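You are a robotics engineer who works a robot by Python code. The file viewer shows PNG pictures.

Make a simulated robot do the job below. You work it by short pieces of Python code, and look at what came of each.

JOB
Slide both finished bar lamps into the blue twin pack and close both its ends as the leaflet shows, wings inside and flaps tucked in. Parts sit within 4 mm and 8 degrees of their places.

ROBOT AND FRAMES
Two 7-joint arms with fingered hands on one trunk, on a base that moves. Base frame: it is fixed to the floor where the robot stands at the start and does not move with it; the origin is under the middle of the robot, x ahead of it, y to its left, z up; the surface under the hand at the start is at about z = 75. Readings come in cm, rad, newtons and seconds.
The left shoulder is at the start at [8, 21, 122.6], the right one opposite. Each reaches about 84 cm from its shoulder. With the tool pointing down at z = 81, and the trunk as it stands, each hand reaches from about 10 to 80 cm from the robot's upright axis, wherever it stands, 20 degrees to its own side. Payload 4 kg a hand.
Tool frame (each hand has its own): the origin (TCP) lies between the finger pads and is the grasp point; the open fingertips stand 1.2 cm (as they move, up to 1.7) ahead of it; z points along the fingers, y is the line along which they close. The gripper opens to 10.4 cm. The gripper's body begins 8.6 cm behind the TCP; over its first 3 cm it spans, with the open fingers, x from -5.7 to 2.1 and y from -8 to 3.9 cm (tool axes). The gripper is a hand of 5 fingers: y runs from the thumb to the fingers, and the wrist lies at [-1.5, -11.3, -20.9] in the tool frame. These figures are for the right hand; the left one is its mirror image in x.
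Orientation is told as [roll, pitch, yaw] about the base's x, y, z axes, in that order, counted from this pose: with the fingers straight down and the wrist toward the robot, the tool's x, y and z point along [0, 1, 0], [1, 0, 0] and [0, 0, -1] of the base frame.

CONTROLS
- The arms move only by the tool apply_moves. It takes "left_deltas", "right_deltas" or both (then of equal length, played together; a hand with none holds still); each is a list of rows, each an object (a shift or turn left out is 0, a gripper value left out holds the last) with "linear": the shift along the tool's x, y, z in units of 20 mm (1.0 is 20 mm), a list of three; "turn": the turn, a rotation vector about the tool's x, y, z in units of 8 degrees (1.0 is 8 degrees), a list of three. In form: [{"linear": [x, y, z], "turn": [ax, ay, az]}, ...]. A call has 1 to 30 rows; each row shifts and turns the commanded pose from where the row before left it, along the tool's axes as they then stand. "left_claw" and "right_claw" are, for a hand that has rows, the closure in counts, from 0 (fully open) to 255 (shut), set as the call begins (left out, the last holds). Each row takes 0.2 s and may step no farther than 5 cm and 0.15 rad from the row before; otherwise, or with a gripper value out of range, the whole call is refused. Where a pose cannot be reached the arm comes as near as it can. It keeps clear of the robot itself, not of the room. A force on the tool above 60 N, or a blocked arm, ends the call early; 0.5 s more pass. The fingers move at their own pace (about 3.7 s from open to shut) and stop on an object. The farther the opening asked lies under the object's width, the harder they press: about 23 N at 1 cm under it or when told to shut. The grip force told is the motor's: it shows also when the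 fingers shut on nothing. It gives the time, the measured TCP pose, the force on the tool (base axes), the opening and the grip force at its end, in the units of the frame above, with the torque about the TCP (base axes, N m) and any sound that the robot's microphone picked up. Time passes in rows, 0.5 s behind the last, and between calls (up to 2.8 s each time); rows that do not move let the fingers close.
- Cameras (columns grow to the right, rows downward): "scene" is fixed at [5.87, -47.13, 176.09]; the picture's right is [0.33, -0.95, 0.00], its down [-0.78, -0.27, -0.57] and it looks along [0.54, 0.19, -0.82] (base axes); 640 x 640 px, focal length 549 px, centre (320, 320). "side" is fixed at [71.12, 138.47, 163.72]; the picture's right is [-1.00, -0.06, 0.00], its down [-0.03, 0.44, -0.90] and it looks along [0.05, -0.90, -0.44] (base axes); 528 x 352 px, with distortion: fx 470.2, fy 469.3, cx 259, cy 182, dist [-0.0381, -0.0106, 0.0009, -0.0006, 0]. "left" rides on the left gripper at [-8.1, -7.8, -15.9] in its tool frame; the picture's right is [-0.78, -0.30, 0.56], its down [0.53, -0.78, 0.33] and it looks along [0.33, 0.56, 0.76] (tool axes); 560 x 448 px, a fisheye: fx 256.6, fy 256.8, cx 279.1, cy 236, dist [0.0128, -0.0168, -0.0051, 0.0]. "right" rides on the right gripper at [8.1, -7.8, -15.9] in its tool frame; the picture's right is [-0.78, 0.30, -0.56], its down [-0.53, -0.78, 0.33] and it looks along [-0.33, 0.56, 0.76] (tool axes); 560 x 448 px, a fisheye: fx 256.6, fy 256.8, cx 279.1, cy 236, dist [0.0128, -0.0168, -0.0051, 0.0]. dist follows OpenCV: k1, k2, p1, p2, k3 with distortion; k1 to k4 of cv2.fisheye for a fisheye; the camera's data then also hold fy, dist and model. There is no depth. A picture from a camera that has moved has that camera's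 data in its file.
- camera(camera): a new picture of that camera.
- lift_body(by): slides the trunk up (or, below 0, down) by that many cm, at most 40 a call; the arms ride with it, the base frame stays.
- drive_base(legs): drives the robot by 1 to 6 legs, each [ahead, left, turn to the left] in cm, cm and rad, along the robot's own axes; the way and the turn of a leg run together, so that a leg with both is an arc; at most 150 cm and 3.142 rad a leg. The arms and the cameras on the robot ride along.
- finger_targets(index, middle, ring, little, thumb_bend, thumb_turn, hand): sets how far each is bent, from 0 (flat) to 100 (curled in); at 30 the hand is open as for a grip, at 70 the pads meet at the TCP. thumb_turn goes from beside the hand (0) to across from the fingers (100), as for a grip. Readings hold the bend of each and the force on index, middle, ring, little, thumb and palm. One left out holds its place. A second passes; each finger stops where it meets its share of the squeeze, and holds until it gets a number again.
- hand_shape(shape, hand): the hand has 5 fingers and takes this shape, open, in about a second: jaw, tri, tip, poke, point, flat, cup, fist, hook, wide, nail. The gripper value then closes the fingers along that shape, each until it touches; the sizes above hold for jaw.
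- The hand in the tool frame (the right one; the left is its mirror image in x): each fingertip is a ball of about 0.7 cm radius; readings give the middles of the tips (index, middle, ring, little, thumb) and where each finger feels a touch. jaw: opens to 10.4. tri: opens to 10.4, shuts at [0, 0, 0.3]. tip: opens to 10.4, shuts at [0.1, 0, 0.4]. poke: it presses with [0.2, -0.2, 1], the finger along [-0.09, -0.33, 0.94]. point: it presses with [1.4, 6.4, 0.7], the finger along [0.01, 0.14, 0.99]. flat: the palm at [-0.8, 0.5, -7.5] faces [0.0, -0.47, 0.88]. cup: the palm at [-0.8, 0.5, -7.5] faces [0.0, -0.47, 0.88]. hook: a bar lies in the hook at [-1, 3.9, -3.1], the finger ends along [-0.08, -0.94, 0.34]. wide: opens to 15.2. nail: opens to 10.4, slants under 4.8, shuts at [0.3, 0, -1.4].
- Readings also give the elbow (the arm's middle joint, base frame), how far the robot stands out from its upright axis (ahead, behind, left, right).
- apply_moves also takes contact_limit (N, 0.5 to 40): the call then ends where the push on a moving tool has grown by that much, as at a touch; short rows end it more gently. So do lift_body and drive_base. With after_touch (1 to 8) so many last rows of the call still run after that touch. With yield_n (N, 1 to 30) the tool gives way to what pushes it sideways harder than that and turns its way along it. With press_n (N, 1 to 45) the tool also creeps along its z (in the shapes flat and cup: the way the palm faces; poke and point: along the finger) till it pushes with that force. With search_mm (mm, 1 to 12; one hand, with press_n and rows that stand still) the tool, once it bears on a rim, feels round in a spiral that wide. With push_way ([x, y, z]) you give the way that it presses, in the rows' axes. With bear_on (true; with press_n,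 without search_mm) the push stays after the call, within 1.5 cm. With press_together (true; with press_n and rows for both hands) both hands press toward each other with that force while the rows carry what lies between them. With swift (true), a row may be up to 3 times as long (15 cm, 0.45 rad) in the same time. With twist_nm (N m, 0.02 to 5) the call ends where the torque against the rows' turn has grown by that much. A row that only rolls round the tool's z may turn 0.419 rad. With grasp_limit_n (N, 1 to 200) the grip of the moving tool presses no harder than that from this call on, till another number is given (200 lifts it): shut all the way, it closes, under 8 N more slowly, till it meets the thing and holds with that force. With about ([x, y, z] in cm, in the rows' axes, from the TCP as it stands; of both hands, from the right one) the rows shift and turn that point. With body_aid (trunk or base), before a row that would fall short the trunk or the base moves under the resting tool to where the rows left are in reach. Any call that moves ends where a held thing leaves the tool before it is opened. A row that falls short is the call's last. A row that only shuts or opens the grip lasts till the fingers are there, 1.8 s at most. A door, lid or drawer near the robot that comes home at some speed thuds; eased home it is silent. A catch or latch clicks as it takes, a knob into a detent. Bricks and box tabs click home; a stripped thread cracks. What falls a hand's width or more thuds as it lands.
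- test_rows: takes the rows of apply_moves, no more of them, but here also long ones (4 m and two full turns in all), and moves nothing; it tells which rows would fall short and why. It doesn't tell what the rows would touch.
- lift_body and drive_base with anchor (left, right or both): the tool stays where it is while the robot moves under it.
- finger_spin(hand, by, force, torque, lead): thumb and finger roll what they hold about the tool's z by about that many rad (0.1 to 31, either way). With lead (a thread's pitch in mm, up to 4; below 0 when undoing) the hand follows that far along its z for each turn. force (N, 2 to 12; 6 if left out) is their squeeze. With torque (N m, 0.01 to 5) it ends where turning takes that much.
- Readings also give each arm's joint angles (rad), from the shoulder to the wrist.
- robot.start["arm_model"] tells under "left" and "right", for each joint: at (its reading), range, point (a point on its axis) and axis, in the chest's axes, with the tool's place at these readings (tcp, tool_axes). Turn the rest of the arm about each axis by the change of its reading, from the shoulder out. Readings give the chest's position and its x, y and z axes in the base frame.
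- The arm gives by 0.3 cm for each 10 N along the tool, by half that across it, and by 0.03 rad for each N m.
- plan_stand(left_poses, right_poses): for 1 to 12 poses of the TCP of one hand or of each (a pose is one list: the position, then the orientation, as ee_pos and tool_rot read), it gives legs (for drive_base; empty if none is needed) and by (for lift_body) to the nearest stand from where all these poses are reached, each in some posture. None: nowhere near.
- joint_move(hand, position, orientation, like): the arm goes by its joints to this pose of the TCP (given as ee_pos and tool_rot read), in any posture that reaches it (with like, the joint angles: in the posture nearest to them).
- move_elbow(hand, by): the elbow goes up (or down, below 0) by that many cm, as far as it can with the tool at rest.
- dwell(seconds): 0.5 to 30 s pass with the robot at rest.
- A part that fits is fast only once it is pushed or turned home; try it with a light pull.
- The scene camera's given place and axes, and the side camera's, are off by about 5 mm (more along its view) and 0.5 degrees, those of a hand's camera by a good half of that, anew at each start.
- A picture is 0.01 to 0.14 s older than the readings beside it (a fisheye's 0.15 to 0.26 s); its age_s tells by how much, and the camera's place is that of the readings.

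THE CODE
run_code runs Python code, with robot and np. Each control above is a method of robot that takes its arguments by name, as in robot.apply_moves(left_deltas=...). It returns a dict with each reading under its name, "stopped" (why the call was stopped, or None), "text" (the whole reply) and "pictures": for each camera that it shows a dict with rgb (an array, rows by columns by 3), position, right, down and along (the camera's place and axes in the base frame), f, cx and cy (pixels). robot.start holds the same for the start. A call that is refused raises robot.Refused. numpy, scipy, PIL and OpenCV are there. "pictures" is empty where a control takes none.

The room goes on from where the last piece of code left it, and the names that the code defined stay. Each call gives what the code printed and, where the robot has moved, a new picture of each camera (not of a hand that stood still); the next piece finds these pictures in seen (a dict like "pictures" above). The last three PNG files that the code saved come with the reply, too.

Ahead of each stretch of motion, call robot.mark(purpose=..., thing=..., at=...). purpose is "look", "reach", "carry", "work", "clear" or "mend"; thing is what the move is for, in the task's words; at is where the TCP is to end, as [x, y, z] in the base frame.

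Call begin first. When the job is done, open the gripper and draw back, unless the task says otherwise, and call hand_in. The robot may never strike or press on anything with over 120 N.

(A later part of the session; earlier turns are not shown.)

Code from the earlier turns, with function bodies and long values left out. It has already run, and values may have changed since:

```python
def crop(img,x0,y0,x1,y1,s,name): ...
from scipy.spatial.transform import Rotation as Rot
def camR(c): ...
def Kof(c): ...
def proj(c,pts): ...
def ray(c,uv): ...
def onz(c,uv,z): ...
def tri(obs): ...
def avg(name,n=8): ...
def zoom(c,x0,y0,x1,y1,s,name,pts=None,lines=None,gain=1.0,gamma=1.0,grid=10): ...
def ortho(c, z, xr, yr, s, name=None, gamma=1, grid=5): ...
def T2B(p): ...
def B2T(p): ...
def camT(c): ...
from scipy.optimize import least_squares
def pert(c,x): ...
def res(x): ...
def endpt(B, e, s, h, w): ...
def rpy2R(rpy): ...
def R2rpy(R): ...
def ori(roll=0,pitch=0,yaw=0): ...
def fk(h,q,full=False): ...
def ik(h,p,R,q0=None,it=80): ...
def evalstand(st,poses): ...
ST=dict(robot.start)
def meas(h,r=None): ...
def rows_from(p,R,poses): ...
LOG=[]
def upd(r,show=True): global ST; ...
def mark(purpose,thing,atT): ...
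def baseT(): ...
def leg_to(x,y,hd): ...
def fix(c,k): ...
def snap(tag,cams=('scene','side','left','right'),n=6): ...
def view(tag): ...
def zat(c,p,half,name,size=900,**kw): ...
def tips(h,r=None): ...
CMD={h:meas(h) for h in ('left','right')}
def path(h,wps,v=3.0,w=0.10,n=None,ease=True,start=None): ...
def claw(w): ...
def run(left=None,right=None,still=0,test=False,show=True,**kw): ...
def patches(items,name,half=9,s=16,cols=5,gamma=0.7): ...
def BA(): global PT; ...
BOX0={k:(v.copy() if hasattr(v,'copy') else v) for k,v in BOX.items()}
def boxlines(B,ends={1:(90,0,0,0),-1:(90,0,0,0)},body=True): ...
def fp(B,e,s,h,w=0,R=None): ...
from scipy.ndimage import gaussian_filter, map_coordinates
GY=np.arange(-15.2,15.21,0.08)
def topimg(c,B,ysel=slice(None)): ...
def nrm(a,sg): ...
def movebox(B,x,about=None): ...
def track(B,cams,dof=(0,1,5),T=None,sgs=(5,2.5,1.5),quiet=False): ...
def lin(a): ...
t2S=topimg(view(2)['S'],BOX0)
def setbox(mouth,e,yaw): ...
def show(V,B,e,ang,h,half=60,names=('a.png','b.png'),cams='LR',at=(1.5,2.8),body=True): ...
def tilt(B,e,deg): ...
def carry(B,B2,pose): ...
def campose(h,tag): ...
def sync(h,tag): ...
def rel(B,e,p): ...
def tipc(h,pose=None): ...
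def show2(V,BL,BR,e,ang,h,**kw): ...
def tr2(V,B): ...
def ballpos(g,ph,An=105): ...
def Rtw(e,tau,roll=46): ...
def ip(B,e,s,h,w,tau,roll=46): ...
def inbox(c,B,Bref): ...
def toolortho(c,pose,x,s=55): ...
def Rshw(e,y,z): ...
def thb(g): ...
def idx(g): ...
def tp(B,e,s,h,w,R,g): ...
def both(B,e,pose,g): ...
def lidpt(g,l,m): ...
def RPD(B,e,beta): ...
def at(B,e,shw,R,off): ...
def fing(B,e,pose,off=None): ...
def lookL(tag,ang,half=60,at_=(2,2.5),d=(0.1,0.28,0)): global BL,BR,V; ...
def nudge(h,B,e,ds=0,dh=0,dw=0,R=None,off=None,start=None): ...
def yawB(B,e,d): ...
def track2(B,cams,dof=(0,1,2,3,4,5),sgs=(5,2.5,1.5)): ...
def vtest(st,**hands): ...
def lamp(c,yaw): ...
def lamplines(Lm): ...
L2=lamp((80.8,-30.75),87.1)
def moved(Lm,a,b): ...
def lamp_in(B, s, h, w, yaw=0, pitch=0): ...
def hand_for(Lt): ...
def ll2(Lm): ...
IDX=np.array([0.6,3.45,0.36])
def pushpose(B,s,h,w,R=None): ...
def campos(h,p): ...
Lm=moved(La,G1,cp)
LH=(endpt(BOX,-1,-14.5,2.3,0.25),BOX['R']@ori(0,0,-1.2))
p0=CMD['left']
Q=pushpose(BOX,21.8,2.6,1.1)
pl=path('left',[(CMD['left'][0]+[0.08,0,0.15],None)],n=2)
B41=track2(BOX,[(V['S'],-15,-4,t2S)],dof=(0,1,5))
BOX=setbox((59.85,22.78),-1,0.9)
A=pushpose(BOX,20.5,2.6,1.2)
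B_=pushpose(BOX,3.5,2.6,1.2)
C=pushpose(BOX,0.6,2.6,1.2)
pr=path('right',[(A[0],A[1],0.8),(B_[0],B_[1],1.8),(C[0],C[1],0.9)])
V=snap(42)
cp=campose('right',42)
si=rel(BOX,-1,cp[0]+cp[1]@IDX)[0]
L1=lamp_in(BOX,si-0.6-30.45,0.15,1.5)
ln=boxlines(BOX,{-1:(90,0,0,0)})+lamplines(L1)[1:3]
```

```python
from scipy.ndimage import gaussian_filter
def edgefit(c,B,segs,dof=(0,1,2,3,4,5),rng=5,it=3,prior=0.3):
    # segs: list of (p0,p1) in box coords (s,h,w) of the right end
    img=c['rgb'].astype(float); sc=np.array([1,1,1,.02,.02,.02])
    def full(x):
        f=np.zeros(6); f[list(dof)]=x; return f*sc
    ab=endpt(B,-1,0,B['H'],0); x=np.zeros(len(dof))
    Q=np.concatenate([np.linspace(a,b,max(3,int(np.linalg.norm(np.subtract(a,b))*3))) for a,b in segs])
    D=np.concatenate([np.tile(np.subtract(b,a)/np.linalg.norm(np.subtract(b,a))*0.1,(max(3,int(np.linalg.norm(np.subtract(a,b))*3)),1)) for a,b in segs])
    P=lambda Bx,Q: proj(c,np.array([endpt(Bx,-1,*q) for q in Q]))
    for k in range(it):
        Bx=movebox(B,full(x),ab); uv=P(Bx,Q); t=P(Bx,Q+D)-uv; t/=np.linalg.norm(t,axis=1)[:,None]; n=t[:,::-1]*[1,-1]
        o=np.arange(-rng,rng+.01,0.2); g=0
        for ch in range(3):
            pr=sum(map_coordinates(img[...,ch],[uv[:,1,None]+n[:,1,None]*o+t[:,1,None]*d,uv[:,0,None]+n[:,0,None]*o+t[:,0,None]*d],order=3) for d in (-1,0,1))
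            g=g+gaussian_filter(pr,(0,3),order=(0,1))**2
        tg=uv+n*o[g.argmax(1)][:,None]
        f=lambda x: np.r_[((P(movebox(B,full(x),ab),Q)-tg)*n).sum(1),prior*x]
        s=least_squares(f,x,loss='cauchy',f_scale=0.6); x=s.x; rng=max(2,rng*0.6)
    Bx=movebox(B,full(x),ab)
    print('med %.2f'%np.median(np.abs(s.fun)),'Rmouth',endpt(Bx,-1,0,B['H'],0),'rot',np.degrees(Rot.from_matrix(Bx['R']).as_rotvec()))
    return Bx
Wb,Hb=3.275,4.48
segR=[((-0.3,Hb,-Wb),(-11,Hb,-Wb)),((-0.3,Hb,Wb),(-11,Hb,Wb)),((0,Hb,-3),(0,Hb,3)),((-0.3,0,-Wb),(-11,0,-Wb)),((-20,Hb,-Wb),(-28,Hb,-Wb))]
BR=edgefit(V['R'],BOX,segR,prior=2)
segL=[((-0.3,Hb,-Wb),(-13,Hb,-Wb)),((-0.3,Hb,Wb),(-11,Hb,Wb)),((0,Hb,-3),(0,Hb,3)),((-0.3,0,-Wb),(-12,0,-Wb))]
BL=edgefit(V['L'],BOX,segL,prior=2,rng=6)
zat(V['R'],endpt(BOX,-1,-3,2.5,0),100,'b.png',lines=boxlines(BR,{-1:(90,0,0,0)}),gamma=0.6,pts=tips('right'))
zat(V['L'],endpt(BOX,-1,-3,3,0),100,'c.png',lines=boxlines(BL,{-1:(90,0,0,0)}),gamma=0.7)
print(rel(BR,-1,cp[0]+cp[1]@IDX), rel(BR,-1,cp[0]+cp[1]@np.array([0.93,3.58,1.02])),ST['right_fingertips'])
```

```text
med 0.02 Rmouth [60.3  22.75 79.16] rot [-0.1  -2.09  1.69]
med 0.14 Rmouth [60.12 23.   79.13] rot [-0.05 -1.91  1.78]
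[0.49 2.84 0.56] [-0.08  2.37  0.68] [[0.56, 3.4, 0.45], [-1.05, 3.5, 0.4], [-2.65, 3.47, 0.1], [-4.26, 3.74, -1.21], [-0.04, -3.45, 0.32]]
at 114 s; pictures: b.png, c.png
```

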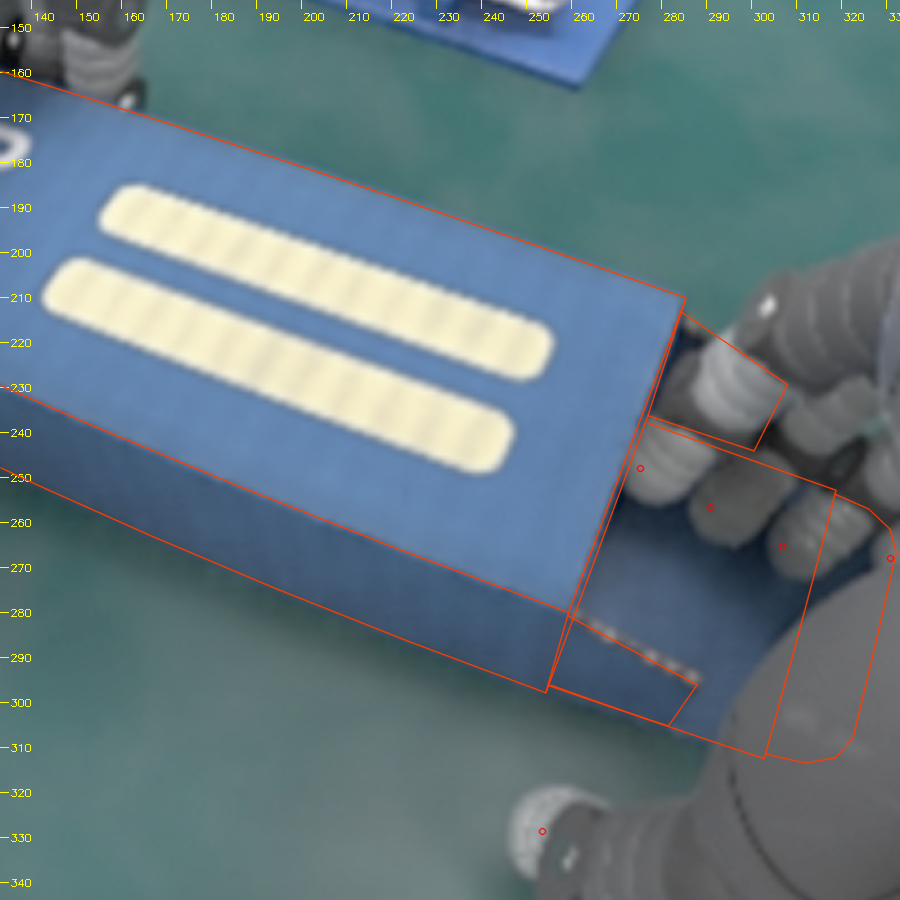

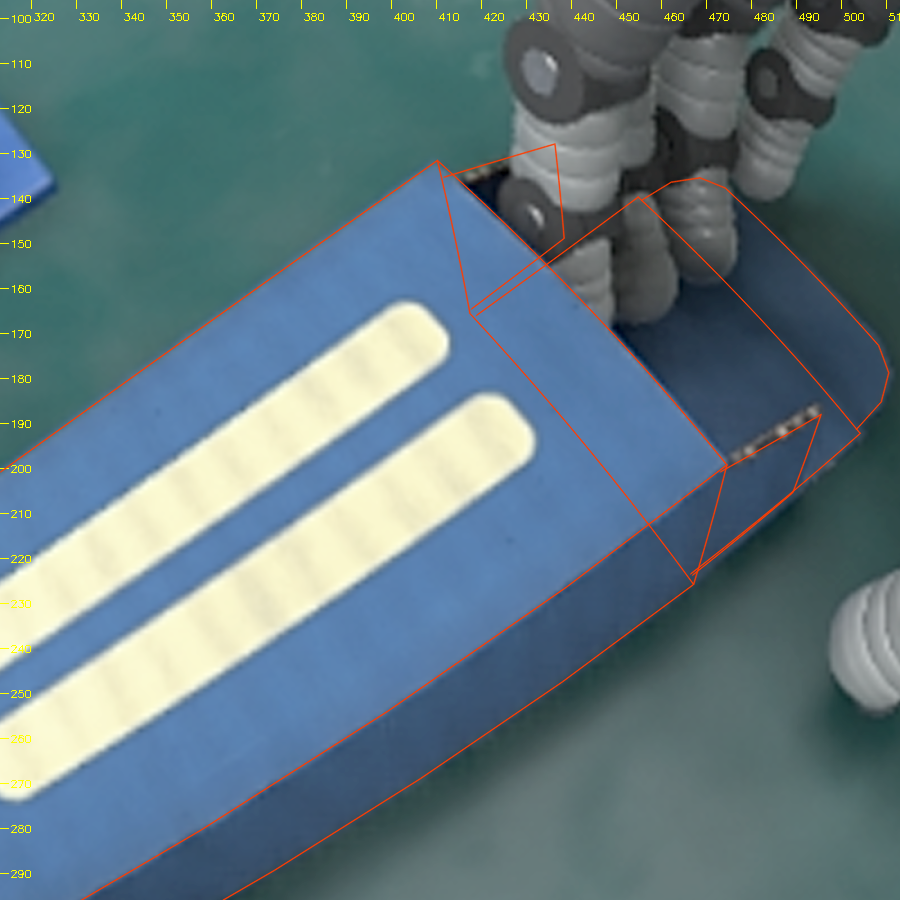

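```python
def segs(Wb,Hb,far=11): return [((-0.3,Hb,-Wb),(-far,Hb,-Wb)),((-0.3,Hb,Wb),(-far,Hb,Wb)),((0,Hb,-3),(0,Hb,3)),((-0.3,0,-Wb),(-far,0,-Wb))]
for Wb,Hb in ((3.275,4.48),(3.22,4.48),(3.22,4.35),(3.2,4.3),(3.25,4.3)):
    print(Wb,Hb)
    Bx={**BOX,'W':2*Wb,'H':Hb}
    b=edgefit(V['R'],Bx,segs(Wb,Hb)+[((-20,Hb,-Wb),(-28,Hb,-Wb))],prior=0.1,dof=(0,1,5)); print('   idx',rel(b,-1,cp[0]+cp[1]@IDX))
    for t in (40,41,42): edgefit(view(t)['L'],Bx,segs(Wb,Hb),prior=0.1,dof=(0,1,5),rng=6)
print(track2(BOX,[(V['S'],-15,-4,t2S)],dof=(0,1,5)))
zat(V['S'],L2['c']+[0,3,1.5],95,'a.png',lines=ll2(L2),gamma=0.8)
ortho(V['S'],75.02,(60,104),(-42,-10),22,'b.png',gamma=0.8)
```

```text
3.275 4.48
med 0.20 Rmouth [60.13 22.74 79.5 ] rot [0.   0.   1.79]
   idx [0.49 2.53 0.79]
med 0.57 Rmouth [59.86 22.93 79.5 ] rot [0.   0.   2.18]
med 0.68 Rmouth [59.68 23.01 79.5 ] rot [0.   0.   1.12]
med 0.49 Rmouth [59.96 23.16 79.5 ] rot [0.   0.   1.74]
3.22 4.48
med 0.37 Rmouth [60.2  22.74 79.5 ] rot [0.   0.   2.07]
   idx [0.49 2.53 0.72]
med 0.24 Rmouth [59.81 22.93 79.5 ] rot [0.  0.  2.2]
med 0.31 Rmouth [59.65 23.01 79.5 ] rot [0.   0.   1.05]
med 0.37 Rmouth [59.94 23.16 79.5 ] rot [0.   0.   1.82]
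3.22 4.35
med 0.37 Rmouth [60.27 22.74 79.37] rot [0.  0.  2.1]
   idx [0.5  2.53 0.65]
med 0.24 Rmouth [59.86 22.87 79.37] rot [0.   0.   2.14]
med 0.41 Rmouth [59.75 22.96 79.37] rot [0. 0. 1.]
med 0.41 Rmouth [60.06 23.11 79.37] rot [0.   0.   1.84]
3.2 4.3
med 0.49 Rmouth [60.25 22.75 79.32] rot [0.   0.   2.06]
   idx [0.5  2.53 0.67]
med 0.26 Rmouth [59.85 22.85 79.32] rot [0.   0.   2.11]
med 0.43 Rmouth [59.77 22.94 79.32] rot [0.   0.   1.01]
med 0.42 Rmouth [60.06 23.08 79.32] rot [0.  0.  1.7]
3.25 4.3
med 0.26 Rmouth [60.28 22.75 79.32] rot [0.   0.   2.02]
   idx [0.5  2.53 0.64]
med 0.05 Rmouth [59.89 22.85 79.32] rot [0.   0.   2.14]
med 0.68 Rmouth [59.75 22.94 79.32] rot [0. 0. 1.]
med 0.61 Rmouth [60.07 23.09 79.32] rot [0.   0.   1.85]
rms 0.11 Lmouth [59.16 54.3  79.5 ] Rmouth [59.99 22.91 79.5 ] rot [0.   0.   1.51]
{'c': array([59.58, 38.6 , 75.02]), 'R': array([[ 1.  , -0.03,  0.  ],
       [ 0.03,  1.  ,  0.  ],
       [ 0.  ,  0.  ,  1.  ]]), 'L': 31.4, 'W': 6.55, 'H': 4.48, 'lid': 4.35, 'tuck': 1.62, 'wing': 2.4}
at 114 s; pictures: a.png, b.png
```

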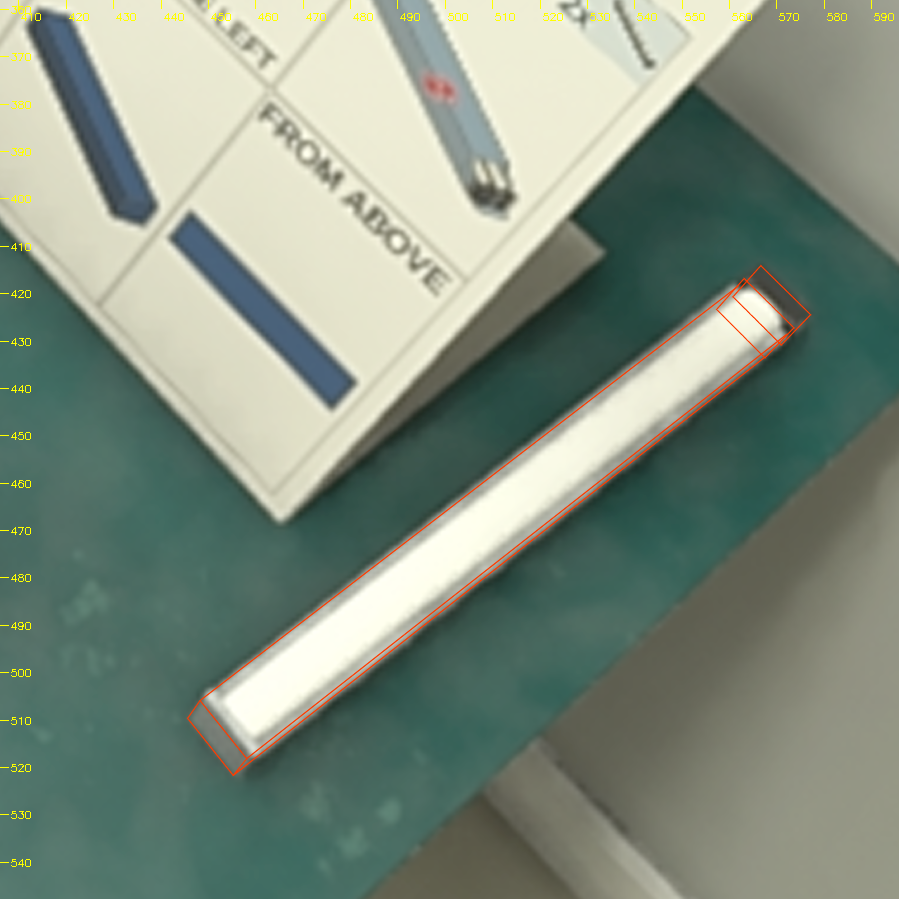

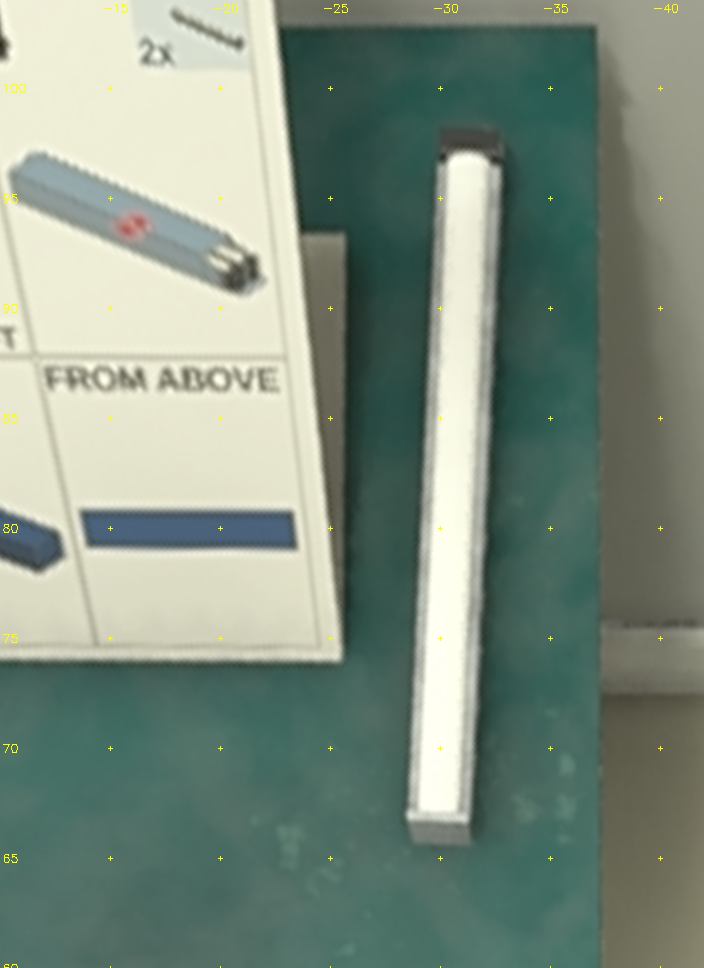

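```python
BOX0.update(lid=4.22,hinge=[0.15,0.08])
BOX=setbox((60.05,22.85),-1,1.65)
p,R=cp
ln=[[p+R@np.array([0.8,y,z]) for z in (-13,1)] for y in (3,4,5,6,7)]+[[p+R@np.array([0.8,y,z]) for y in (3,7)] for z in (-12,-9,-6,-3,0)]
zat(V['L'],p+R@np.array([0.6,4,-6]),110,'a.png',lines=ln,gamma=0.7)
zat(V['R'],p+R@np.array([0.6,4,-6]),110,'b.png',lines=ln,gamma=0.7)
V39=view(39); p,R=campose('right',39)
ln=[[p+R@np.array([0.8,y,z]) for z in (-13,1)] for y in (3,4,5,6,7)]+[[p+R@np.array([0.8,y,z]) for y in (3,7)] for z in (-12,-9,-6,-3,0)]
V38=view(38); p,R=campose('left',38)
ln=[[p+R@np.array([-0.8,y,z]) for z in (-13,1)] for y in (3,4,5,6,7)]+[[p+R@np.array([-0.8,y,z]) for y in (3,7)] for z in (-12,-9,-6,-3,0)]
zat(V38['L'],p+R@np.array([-0.6,4,-6]),110,'c.png',lines=ln,gamma=0.7)
```

```text
at 114 s; pictures: a.png, b.png, c.png
```

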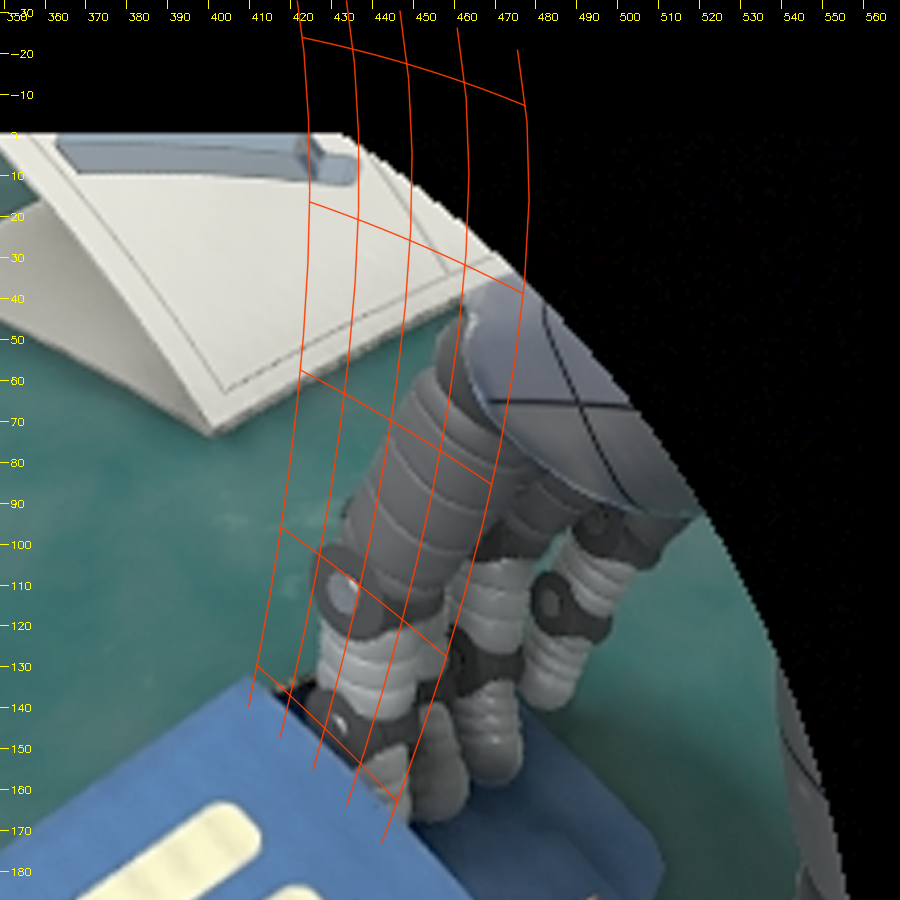

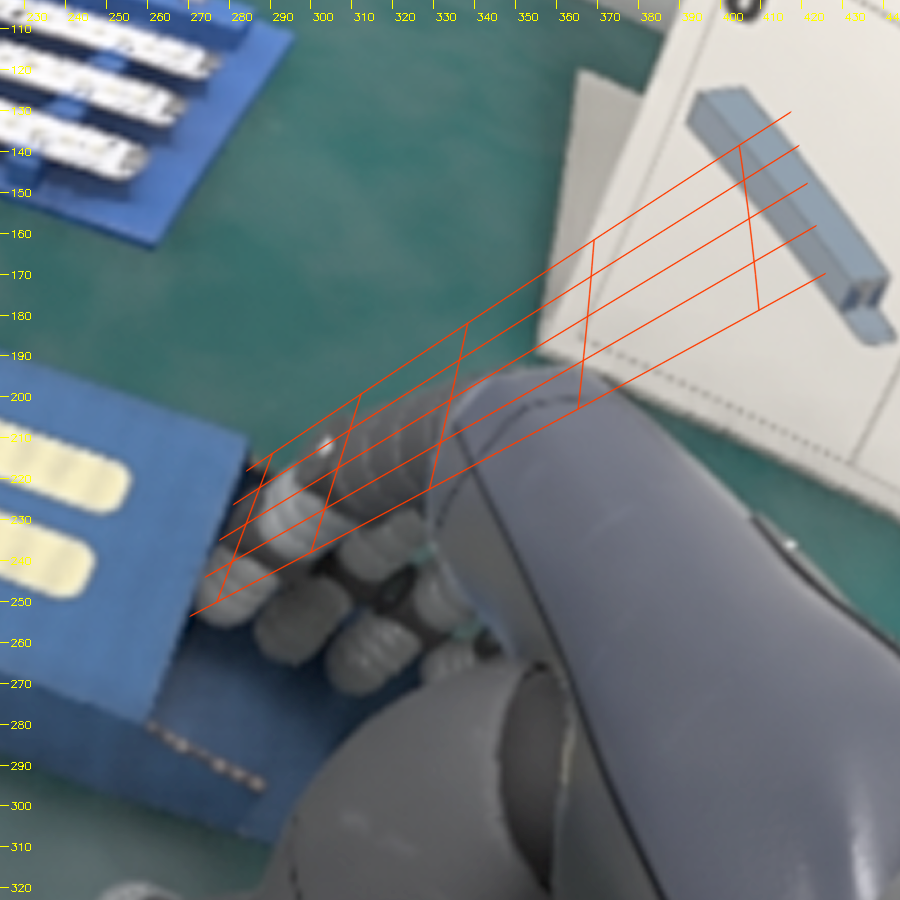

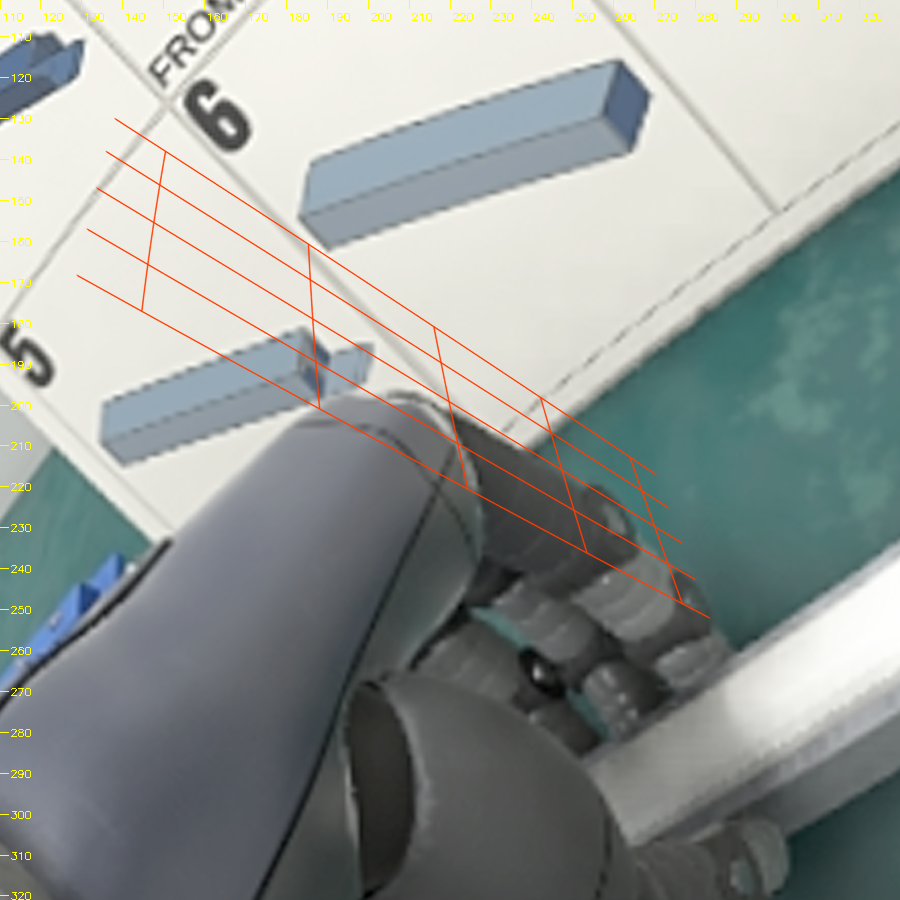

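```python
CMD['right']=cp
L2=lamp((80.85,-30.75),87.1)
# grasp pose of lamp 2: 2.2 cm toward the cap
Rg=ori(0,0,87.1+1.5)
Pg=(L2['c']+L2['R']@np.array([0.1,-2.2,1.8]),Rg); print(Pg[0])
def hand2(Lt,Lh=None,G=None): return carry(Lh or L2,Lt,G or Pg)
here=(*baseT()[0],0,ST['chest position'][2])
Lh=meas('left')
seq=[pushpose(BOX,9,6,1.2),((66,-25,88),ori(0,0,55)),(Pg[0]+[0,-2,8],Rg),Pg,((66,-30,81),ori(0,0,50)),hand2(lamp_in(BOX,3.3,0.7,-1.6)),hand2(lamp_in(BOX,-2,0.7,-1.6)),hand2(lamp_in(BOX,-5,0.7,-1.6)),hand2(lamp_in(BOX,-8.5,0.2,-1.6)),pushpose(BOX,23,2.6,-1.4),pushpose(BOX,0.1,2.6,-1.4)]
vtest(here,left=[Lh]*len(seq),right=seq)
for st in (here,(22,12,0,122.6),(18,19,0,122.6),(22,19,0,122.6)):
    B8=tilt(BOX,-1,7); LB=carry(BOX,B8,Lh)
    seq=[fp(BOX,-1,1.7,2.2,0,ori(46)),fp(BOX,-1,0.6,2.2,0,ori(46)),fp(BOX,-1,7,1.2,0,ori(46)),(endpt(B8,-1,2.5,1.0,-1.1),RPD(B8,-1,58)),(endpt(B8,-1,2.4,4.3,-0.8),RPD(B8,-1,27)),(endpt(B8,-1,-0.3,4.3,-0.8),RPD(B8,-1,27))]
    vtest(st,left=[Lh,Lh]+[LB]*4,right=seq)
```

```text
[ 83.05 -30.76  76.82]
(np.float64(28.465602241699983), np.float64(6.731484904337587), 0, 122.55) right hand would fall short: row 4 (row 4: joint 4 at its end (1 is at the shoulder); short by 4.1 cm and 0.0 rad; another posture of the arm reaches the last pose; with body_aid the robot looks for a place from which the rows are in reach)
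(np.float64(28.465602241699983), np.float64(6.731484904337587), 0, 122.55) every row is in reach
(22, 12, 0, 122.6) every row is in reach
(18, 19, 0, 122.6) every row is in reach
(22, 19, 0, 122.6) every row is in reach
at 114 s; pictures: scene, side
```

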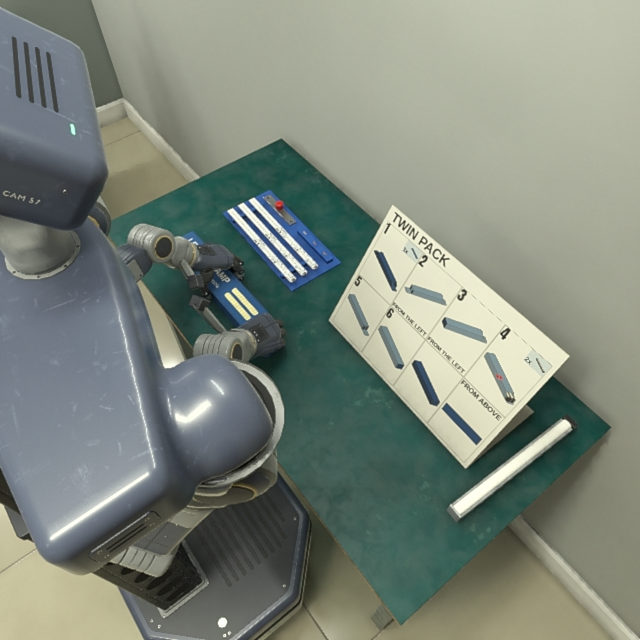

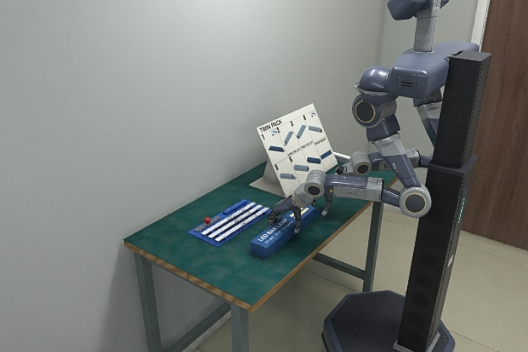

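```python
def g2(d,roll=0):
    R=ori(0,0,87.1+1.5)@Rot.from_euler('y',np.radians(roll)).as_matrix()
    return (L2['c']+L2['R']@np.array([0.1,-d,1.8]),R)
print(g2(0,-6)[1])
def tseq(Pg):
    h2=lambda Lt: carry(L2,Lt,Pg)
    return [pushpose(BOX,9,6,1.2),((66,-25,88),ori(0,0,55)),(Pg[0]+[0,-2,7],Pg[1]),(Pg[0]+[0,-1.3,3],Pg[1]),Pg,(Pg[0]+[-0.5,-1.5,1.5],Pg[1]),((66,-30,81),ori(0,0,50)),h2(lamp_in(BOX,3.3,0.7,-1.6)),h2(lamp_in(BOX,-2,0.7,-1.6)),h2(lamp_in(BOX,-5,0.7,-1.6)),h2(lamp_in(BOX,-8.5,0.2,-1.6)),pushpose(BOX,23,2.6,-1.4),pushpose(BOX,0.1,2.6,-1.4)]
for d,ro,z in ((0,0,122.55),(0,-6,122.55),(1,-6,122.55),(2.2,0,117),(2.2,0,114),(1.5,0,116)):
    seq=tseq(g2(d,ro)); print(d,ro,end=' ')
    vtest((28.47,6.73,0,z),left=[Lh]*len(seq),right=seq)
for z in (117,114):
    seq=[fp(BOX,-1,1.7,2.2,0,ori(46)),fp(BOX,-1,0.6,2.2,0,ori(46)),fp(BOX,-1,7,1.2,0,ori(46)),(endpt(B8,-1,2.5,1.0,-1.1),RPD(B8,-1,58)),(endpt(B8,-1,2.4,4.3,-0.8),RPD(B8,-1,27)),(endpt(B8,-1,-0.3,4.3,-0.8),RPD(B8,-1,27))]
    vtest((28.47,6.73,0,z),left=[Lh,Lh]+[LB]*4,right=seq)
print(ST['text'])
```

```text
[[-0.99  0.02  0.1 ]
 [ 0.02  1.   -0.  ]
 [-0.1   0.   -0.99]]
0 0 (28.47, 6.73, 0, 122.55) right hand would fall short: row 8 (row 8: the arm would meet the robot's body; short by 16.3 cm and 0.384 rad; another posture of the arm reaches the last pose; with body_aid the robot looks for a place from which the rows are in reach)
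0 -6 (28.47, 6.73, 0, 122.55) every row is in reach
1 -6 (28.47, 6.73, 0, 122.55) right hand would fall short: row 8 (row 8: the arm would meet the robot's body; short by 3.7 cm and 0.087 rad; another posture of the arm reaches the last pose; with body_aid the robot looks for a place from which the rows are in reach)
2.2 0 (28.47, 6.73, 0, 117) right hand would fall short: row 8, 9, 10, 11, 12, 13 (row 8: the arm would meet the robot's body; short by 10.6 cm and 0.262 rad; another posture of the arm reaches the last pose; with body_aid the robot looks for a place from which the rows are in reach)
2.2 0 (28.47, 6.73, 0, 114) right hand would fall short: row 8, 9, 10, 11, 12, 13 (row 8: the arm would meet the robot's body; short by 9.5 cm and 0.244 rad; another posture of the arm reaches the last pose; with body_aid the robot looks for a place from which the rows are in reach)
1.5 0 (28.47, 6.73, 0, 116) right hand would fall short: row 8, 9, 10, 11, 12, 13 (row 8: the arm would meet the robot's body; short by 10.8 cm and 0.262 rad; another posture of the arm reaches the last pose; with body_aid the robot looks for a place from which the rows are in reach)
(28.47, 6.73, 0, 117) every row is in reach
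(28.47, 6.73, 0, 114) every row is in reach
t: 113.9
left_ee_pos: [70.24, -1.75, 77.39]
left_tool_rot: [-0.004, 0.005, -0.574]
left_ft_force: [-0.2, 0.2, -1.0]
left_wrist_torque: [0.04, 0.04, 0.0]
left_gripper_width: 5.92
left_finger_force: 11.4
left_shape: jaw
left_bend: [47.0, 47.0, 47.0, 48.0, 48.0, 100.0]
left_finger forces: [6.3, 2.5, 1.8, 0.0, 10.6, 0.1]
left_fingertips: [[-0.65, 3.69, 0.35], [1.01, 3.8, 0.44], [2.9, 3.62, 0.07], [4.24, 3.81, -1.21], [-0.03, -3.79, 0.27]]
left_touch: [[-0.55, 3.27, 0.42], [1.07, 3.19, 0.35], [2.79, 3.19, -0.02], -, [0.06, -3.23, 0.28]]
left_joint angles: [-0.099, -0.51, 0.503, 1.993, 0.494, -0.944, -0.433]
left_elbow: [32.9, 12.93, 97.48]
right_ee_pos: [59.93, -13.47, 77.73]
right_tool_rot: [0.428, -0.005, -0.566]
right_ft_force: [-0.2, 0.0, 0.7]
right_wrist_torque: [0.01, -0.01, -0.02]
right_gripper_width: 5.48
right_finger_force: 0.0
right_shape: jaw
right_bend: [49.0, 49.0, 49.0, 49.0, 49.0, 100.0]
right_finger forces: [0.3, 0.0, 0.0, 0.1, 0.0, 0.0]
right_fingertips: [[0.56, 3.4, 0.45], [-1.05, 3.5, 0.4], [-2.65, 3.47, 0.1], [-4.26, 3.74, -1.21], [-0.04, -3.45, 0.32]]
right_touch: [[0.93, 3.58, 1.02], -, -, -, -]
right_joint angles: [0.581, -0.497, -1.292, 1.637, -0.67, -0.754, 0.929]
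right_elbow: [14.77, -18.98, 96.41]
right joints allow a turn about the tool's z of: [0.0, -5.934]
trunk travel left (down, up): [-60.1, 23.9]
robot x, y, heading: [27.47, -10.05, -0.582]
stands out: [38.4, 27.0, 36.6, 29.8]
chest position: [27.43, -9.74, 122.55]
chest axes: [[0.8342, -0.5515, -0.0006], [0.5515, 0.8342, -0.001], [0.0011, 0.0005, 1.0]]
at 114 s; pictures: scene, side
```

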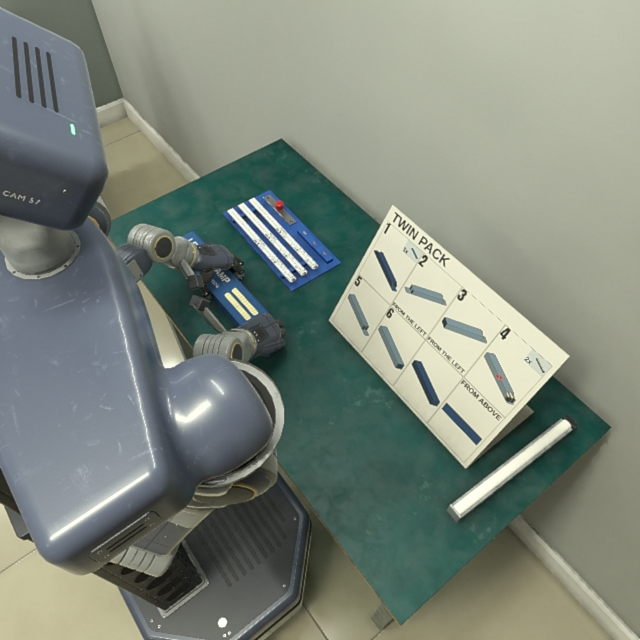

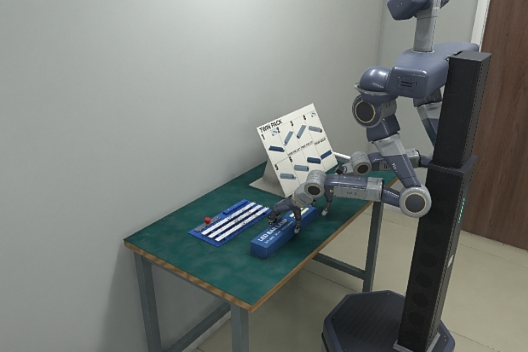

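```python
def tseq(Pg,mid):
    h2=lambda Lt: carry(L2,Lt,Pg)
    return [pushpose(BOX,9,6,1.2),((66,-25,88),ori(0,0,55)),(Pg[0]+[0,-2,7],Pg[1]),(Pg[0]+[0,-1.3,3],Pg[1]),Pg,(Pg[0]+[-0.5,-1.5,1.5],Pg[1])]+mid+[h2(lamp_in(BOX,3.3,0.7,-1.6)),h2(lamp_in(BOX,-2,0.7,-1.6)),h2(lamp_in(BOX,-5,0.7,-1.6)),h2(lamp_in(BOX,-7,0.2,-1.6)),pushpose(BOX,25,2.6,-1.4),pushpose(BOX,0.1,2.6,-1.4)]
mids={'a':[((70,-35,81),ori(0,0,50)),((62,-30,81),ori(0,0,5))],
'b':[((72,-35,81),ori(0,0,60)),((66,-30,81),ori(0,0,20)),((64,-15,80),ori(0,0,2))],
'c':[((72,-38,81),ori(0,0,50)),((66,-38,81),ori(0,0,0))],
'd':[((72,-35,81),ori(0,0,60)),((67,-33,81),ori(0,0,15)),((66,-10,81),ori(0,0,2))]}
for k,m in mids.items():
    for d,ro in ((0,0),(0.3,-3)):
        seq=tseq(g2(d,ro),m); print(k,d,ro,len(m),end=' ')
        vtest((28.47,6.73,0,122.55),left=[Lh]*len(seq),right=seq)
```

```text
a 0 0 2 (28.47, 6.73, 0, 122.55) right hand would fall short: row 9, 10, 11, 12, 13, 14 (row 9: the arm would meet the robot's body; short by 23.4 cm and 0.017 rad; another posture of the arm reaches the last pose; with body_aid the robot looks for a place from which the rows are in reach)
a 0.3 -3 2 (28.47, 6.73, 0, 122.55) right hand would fall short: row 9, 10, 11, 12, 13, 14 (row 9: the arm would meet the robot's body; short by 23.5 cm and 0.035 rad; another posture of the arm reaches the last pose; with body_aid the robot looks for a place from which the rows are in reach)
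b 0 0 3 (28.47, 6.73, 0, 122.55) right hand would fall short: row 15 (row 15: the arm would meet the robot's body; short by 6.2 cm and 0.0 rad; another posture of the arm reaches the last pose; with body_aid the robot looks for a place from which the rows are in reach)
b 0.3 -3 3 (28.47, 6.73, 0, 122.55) right hand would fall short: row 15 (row 15: the arm would meet the robot's body; short by 6.3 cm and 0.0 rad; another posture of the arm reaches the last pose; with body_aid the robot looks for a place from which the rows are in reach)
c 0 0 2 (28.47, 6.73, 0, 122.55) right hand would fall short: row 9, 10, 11, 12, 13, 14 (row 9: the arm would meet the robot's body; short by 22.3 cm and 0.017 rad; another posture of the arm reaches the last pose; with body_aid the robot looks for a place from which the rows are in reach)
c 0.3 -3 2 (28.47, 6.73, 0, 122.55) right hand would fall short: row 9, 10, 11, 12, 13, 14 (row 9: the arm would meet the robot's body; short by 22.5 cm and 0.035 rad; another posture of the arm reaches the last pose; with body_aid the robot looks for a place from which the rows are in reach)
d 0 0 3 (28.47, 6.73, 0, 122.55) right hand would fall short: row 15 (row 15: the arm would meet the robot's body; short by 4.9 cm and 0.0 rad; another posture of the arm reaches the last pose; with body_aid the robot looks for a place from which the rows are in reach)
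d 0.3 -3 3 (28.47, 6.73, 0, 122.55) right hand would fall short: row 15 (row 15: the arm would meet the robot's body; short by 3.7 cm and 0.0 rad; another posture of the arm reaches the last pose; with body_aid the robot looks for a place from which the rows are in reach)
at 114 s; pictures: scene, side
```

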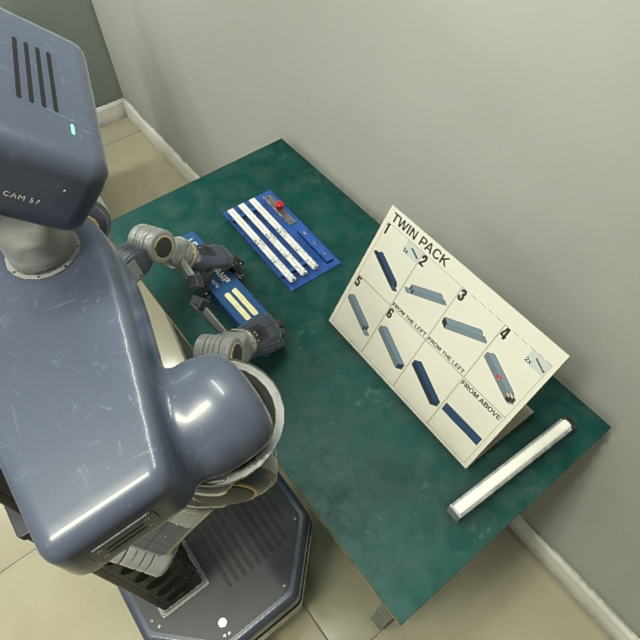

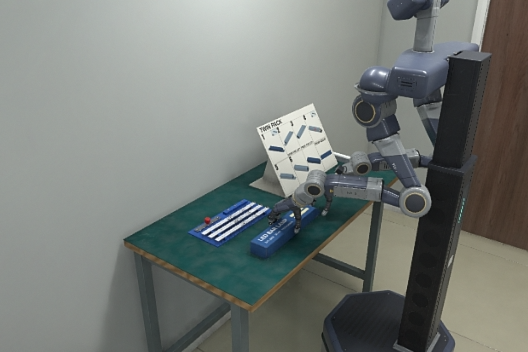

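```python
CMD['right']=cp
A=nudge('right',BOX,-1,ds=-0.45,dw=0.3)
pr=path('right',[A],n=2)+[A]
Q=pushpose(BOX,13,5.5,2.5,ori(20,0,8))
pr+=path('right',[(nudge('right',BOX,-1,ds=3.0,dh=0.3,dw=0.1)[0],None,1.5),Q],start=A,v=3.0)
r=run(right=pr)
V=snap(43)
BR=edgefit(V['R'],BOX,segs(3.25,4.45),prior=0.1,dof=(0,1,5))
L1=lamp_in(BR,-0.55-30.45,0.15,1.5)
ln=boxlines(BR,{-1:(90,0,0,0)})+lamplines(L1)[1:2]
zat(V['R'],endpt(BOX,-1,0,2.2,0),40,'a.png',lines=ln,gamma=0.45)
zat(V['R'],endpt(BOX,-1,0,2.2,0),40,'b.png',gamma=0.5,gain=1.8)
zat(V['S'],endpt(BOX,-1,0,2.2,0),25,'c.png',gamma=0.5,gain=1.5,lines=lamplines(L1)[1:2])
```

```text
t 116.5 stopped: None ['left_touch: [[-0.58, 3.34, 0.45], [1.1, 3.16, 0.4], [2.63, 3.27, 0.13], -, [-0.12, -3.26, 0.32]]']
  left [59.62 37.16 77.4 ] [-0.11  0.29  0.51] F [-0.36  0.   -0.5 ] M [0.04 0.04 0.  ] w 5.89 g 11.3 [6.5, 2.5, 1.8, 0.1, 10.6, 0.0]
  right [59.6   8.79 80.86] [20.23  0.4   7.96] F [-0.72  0.72 -0.1 ] M [-0.02 -0.01 -0.01] w 5.54 g 0.0 [0.0, 0.0, 0.1, 0.1, 0.1, 0.0]
  dev right [0.   0.03 0.21] [ 0.17  0.43 -0.04]
med 0.25 Rmouth [60.26 22.56 79.5 ] rot [0.   0.   2.38]
at 117 s; pictures: scene, right, side, a.png, b.png, c.png
```

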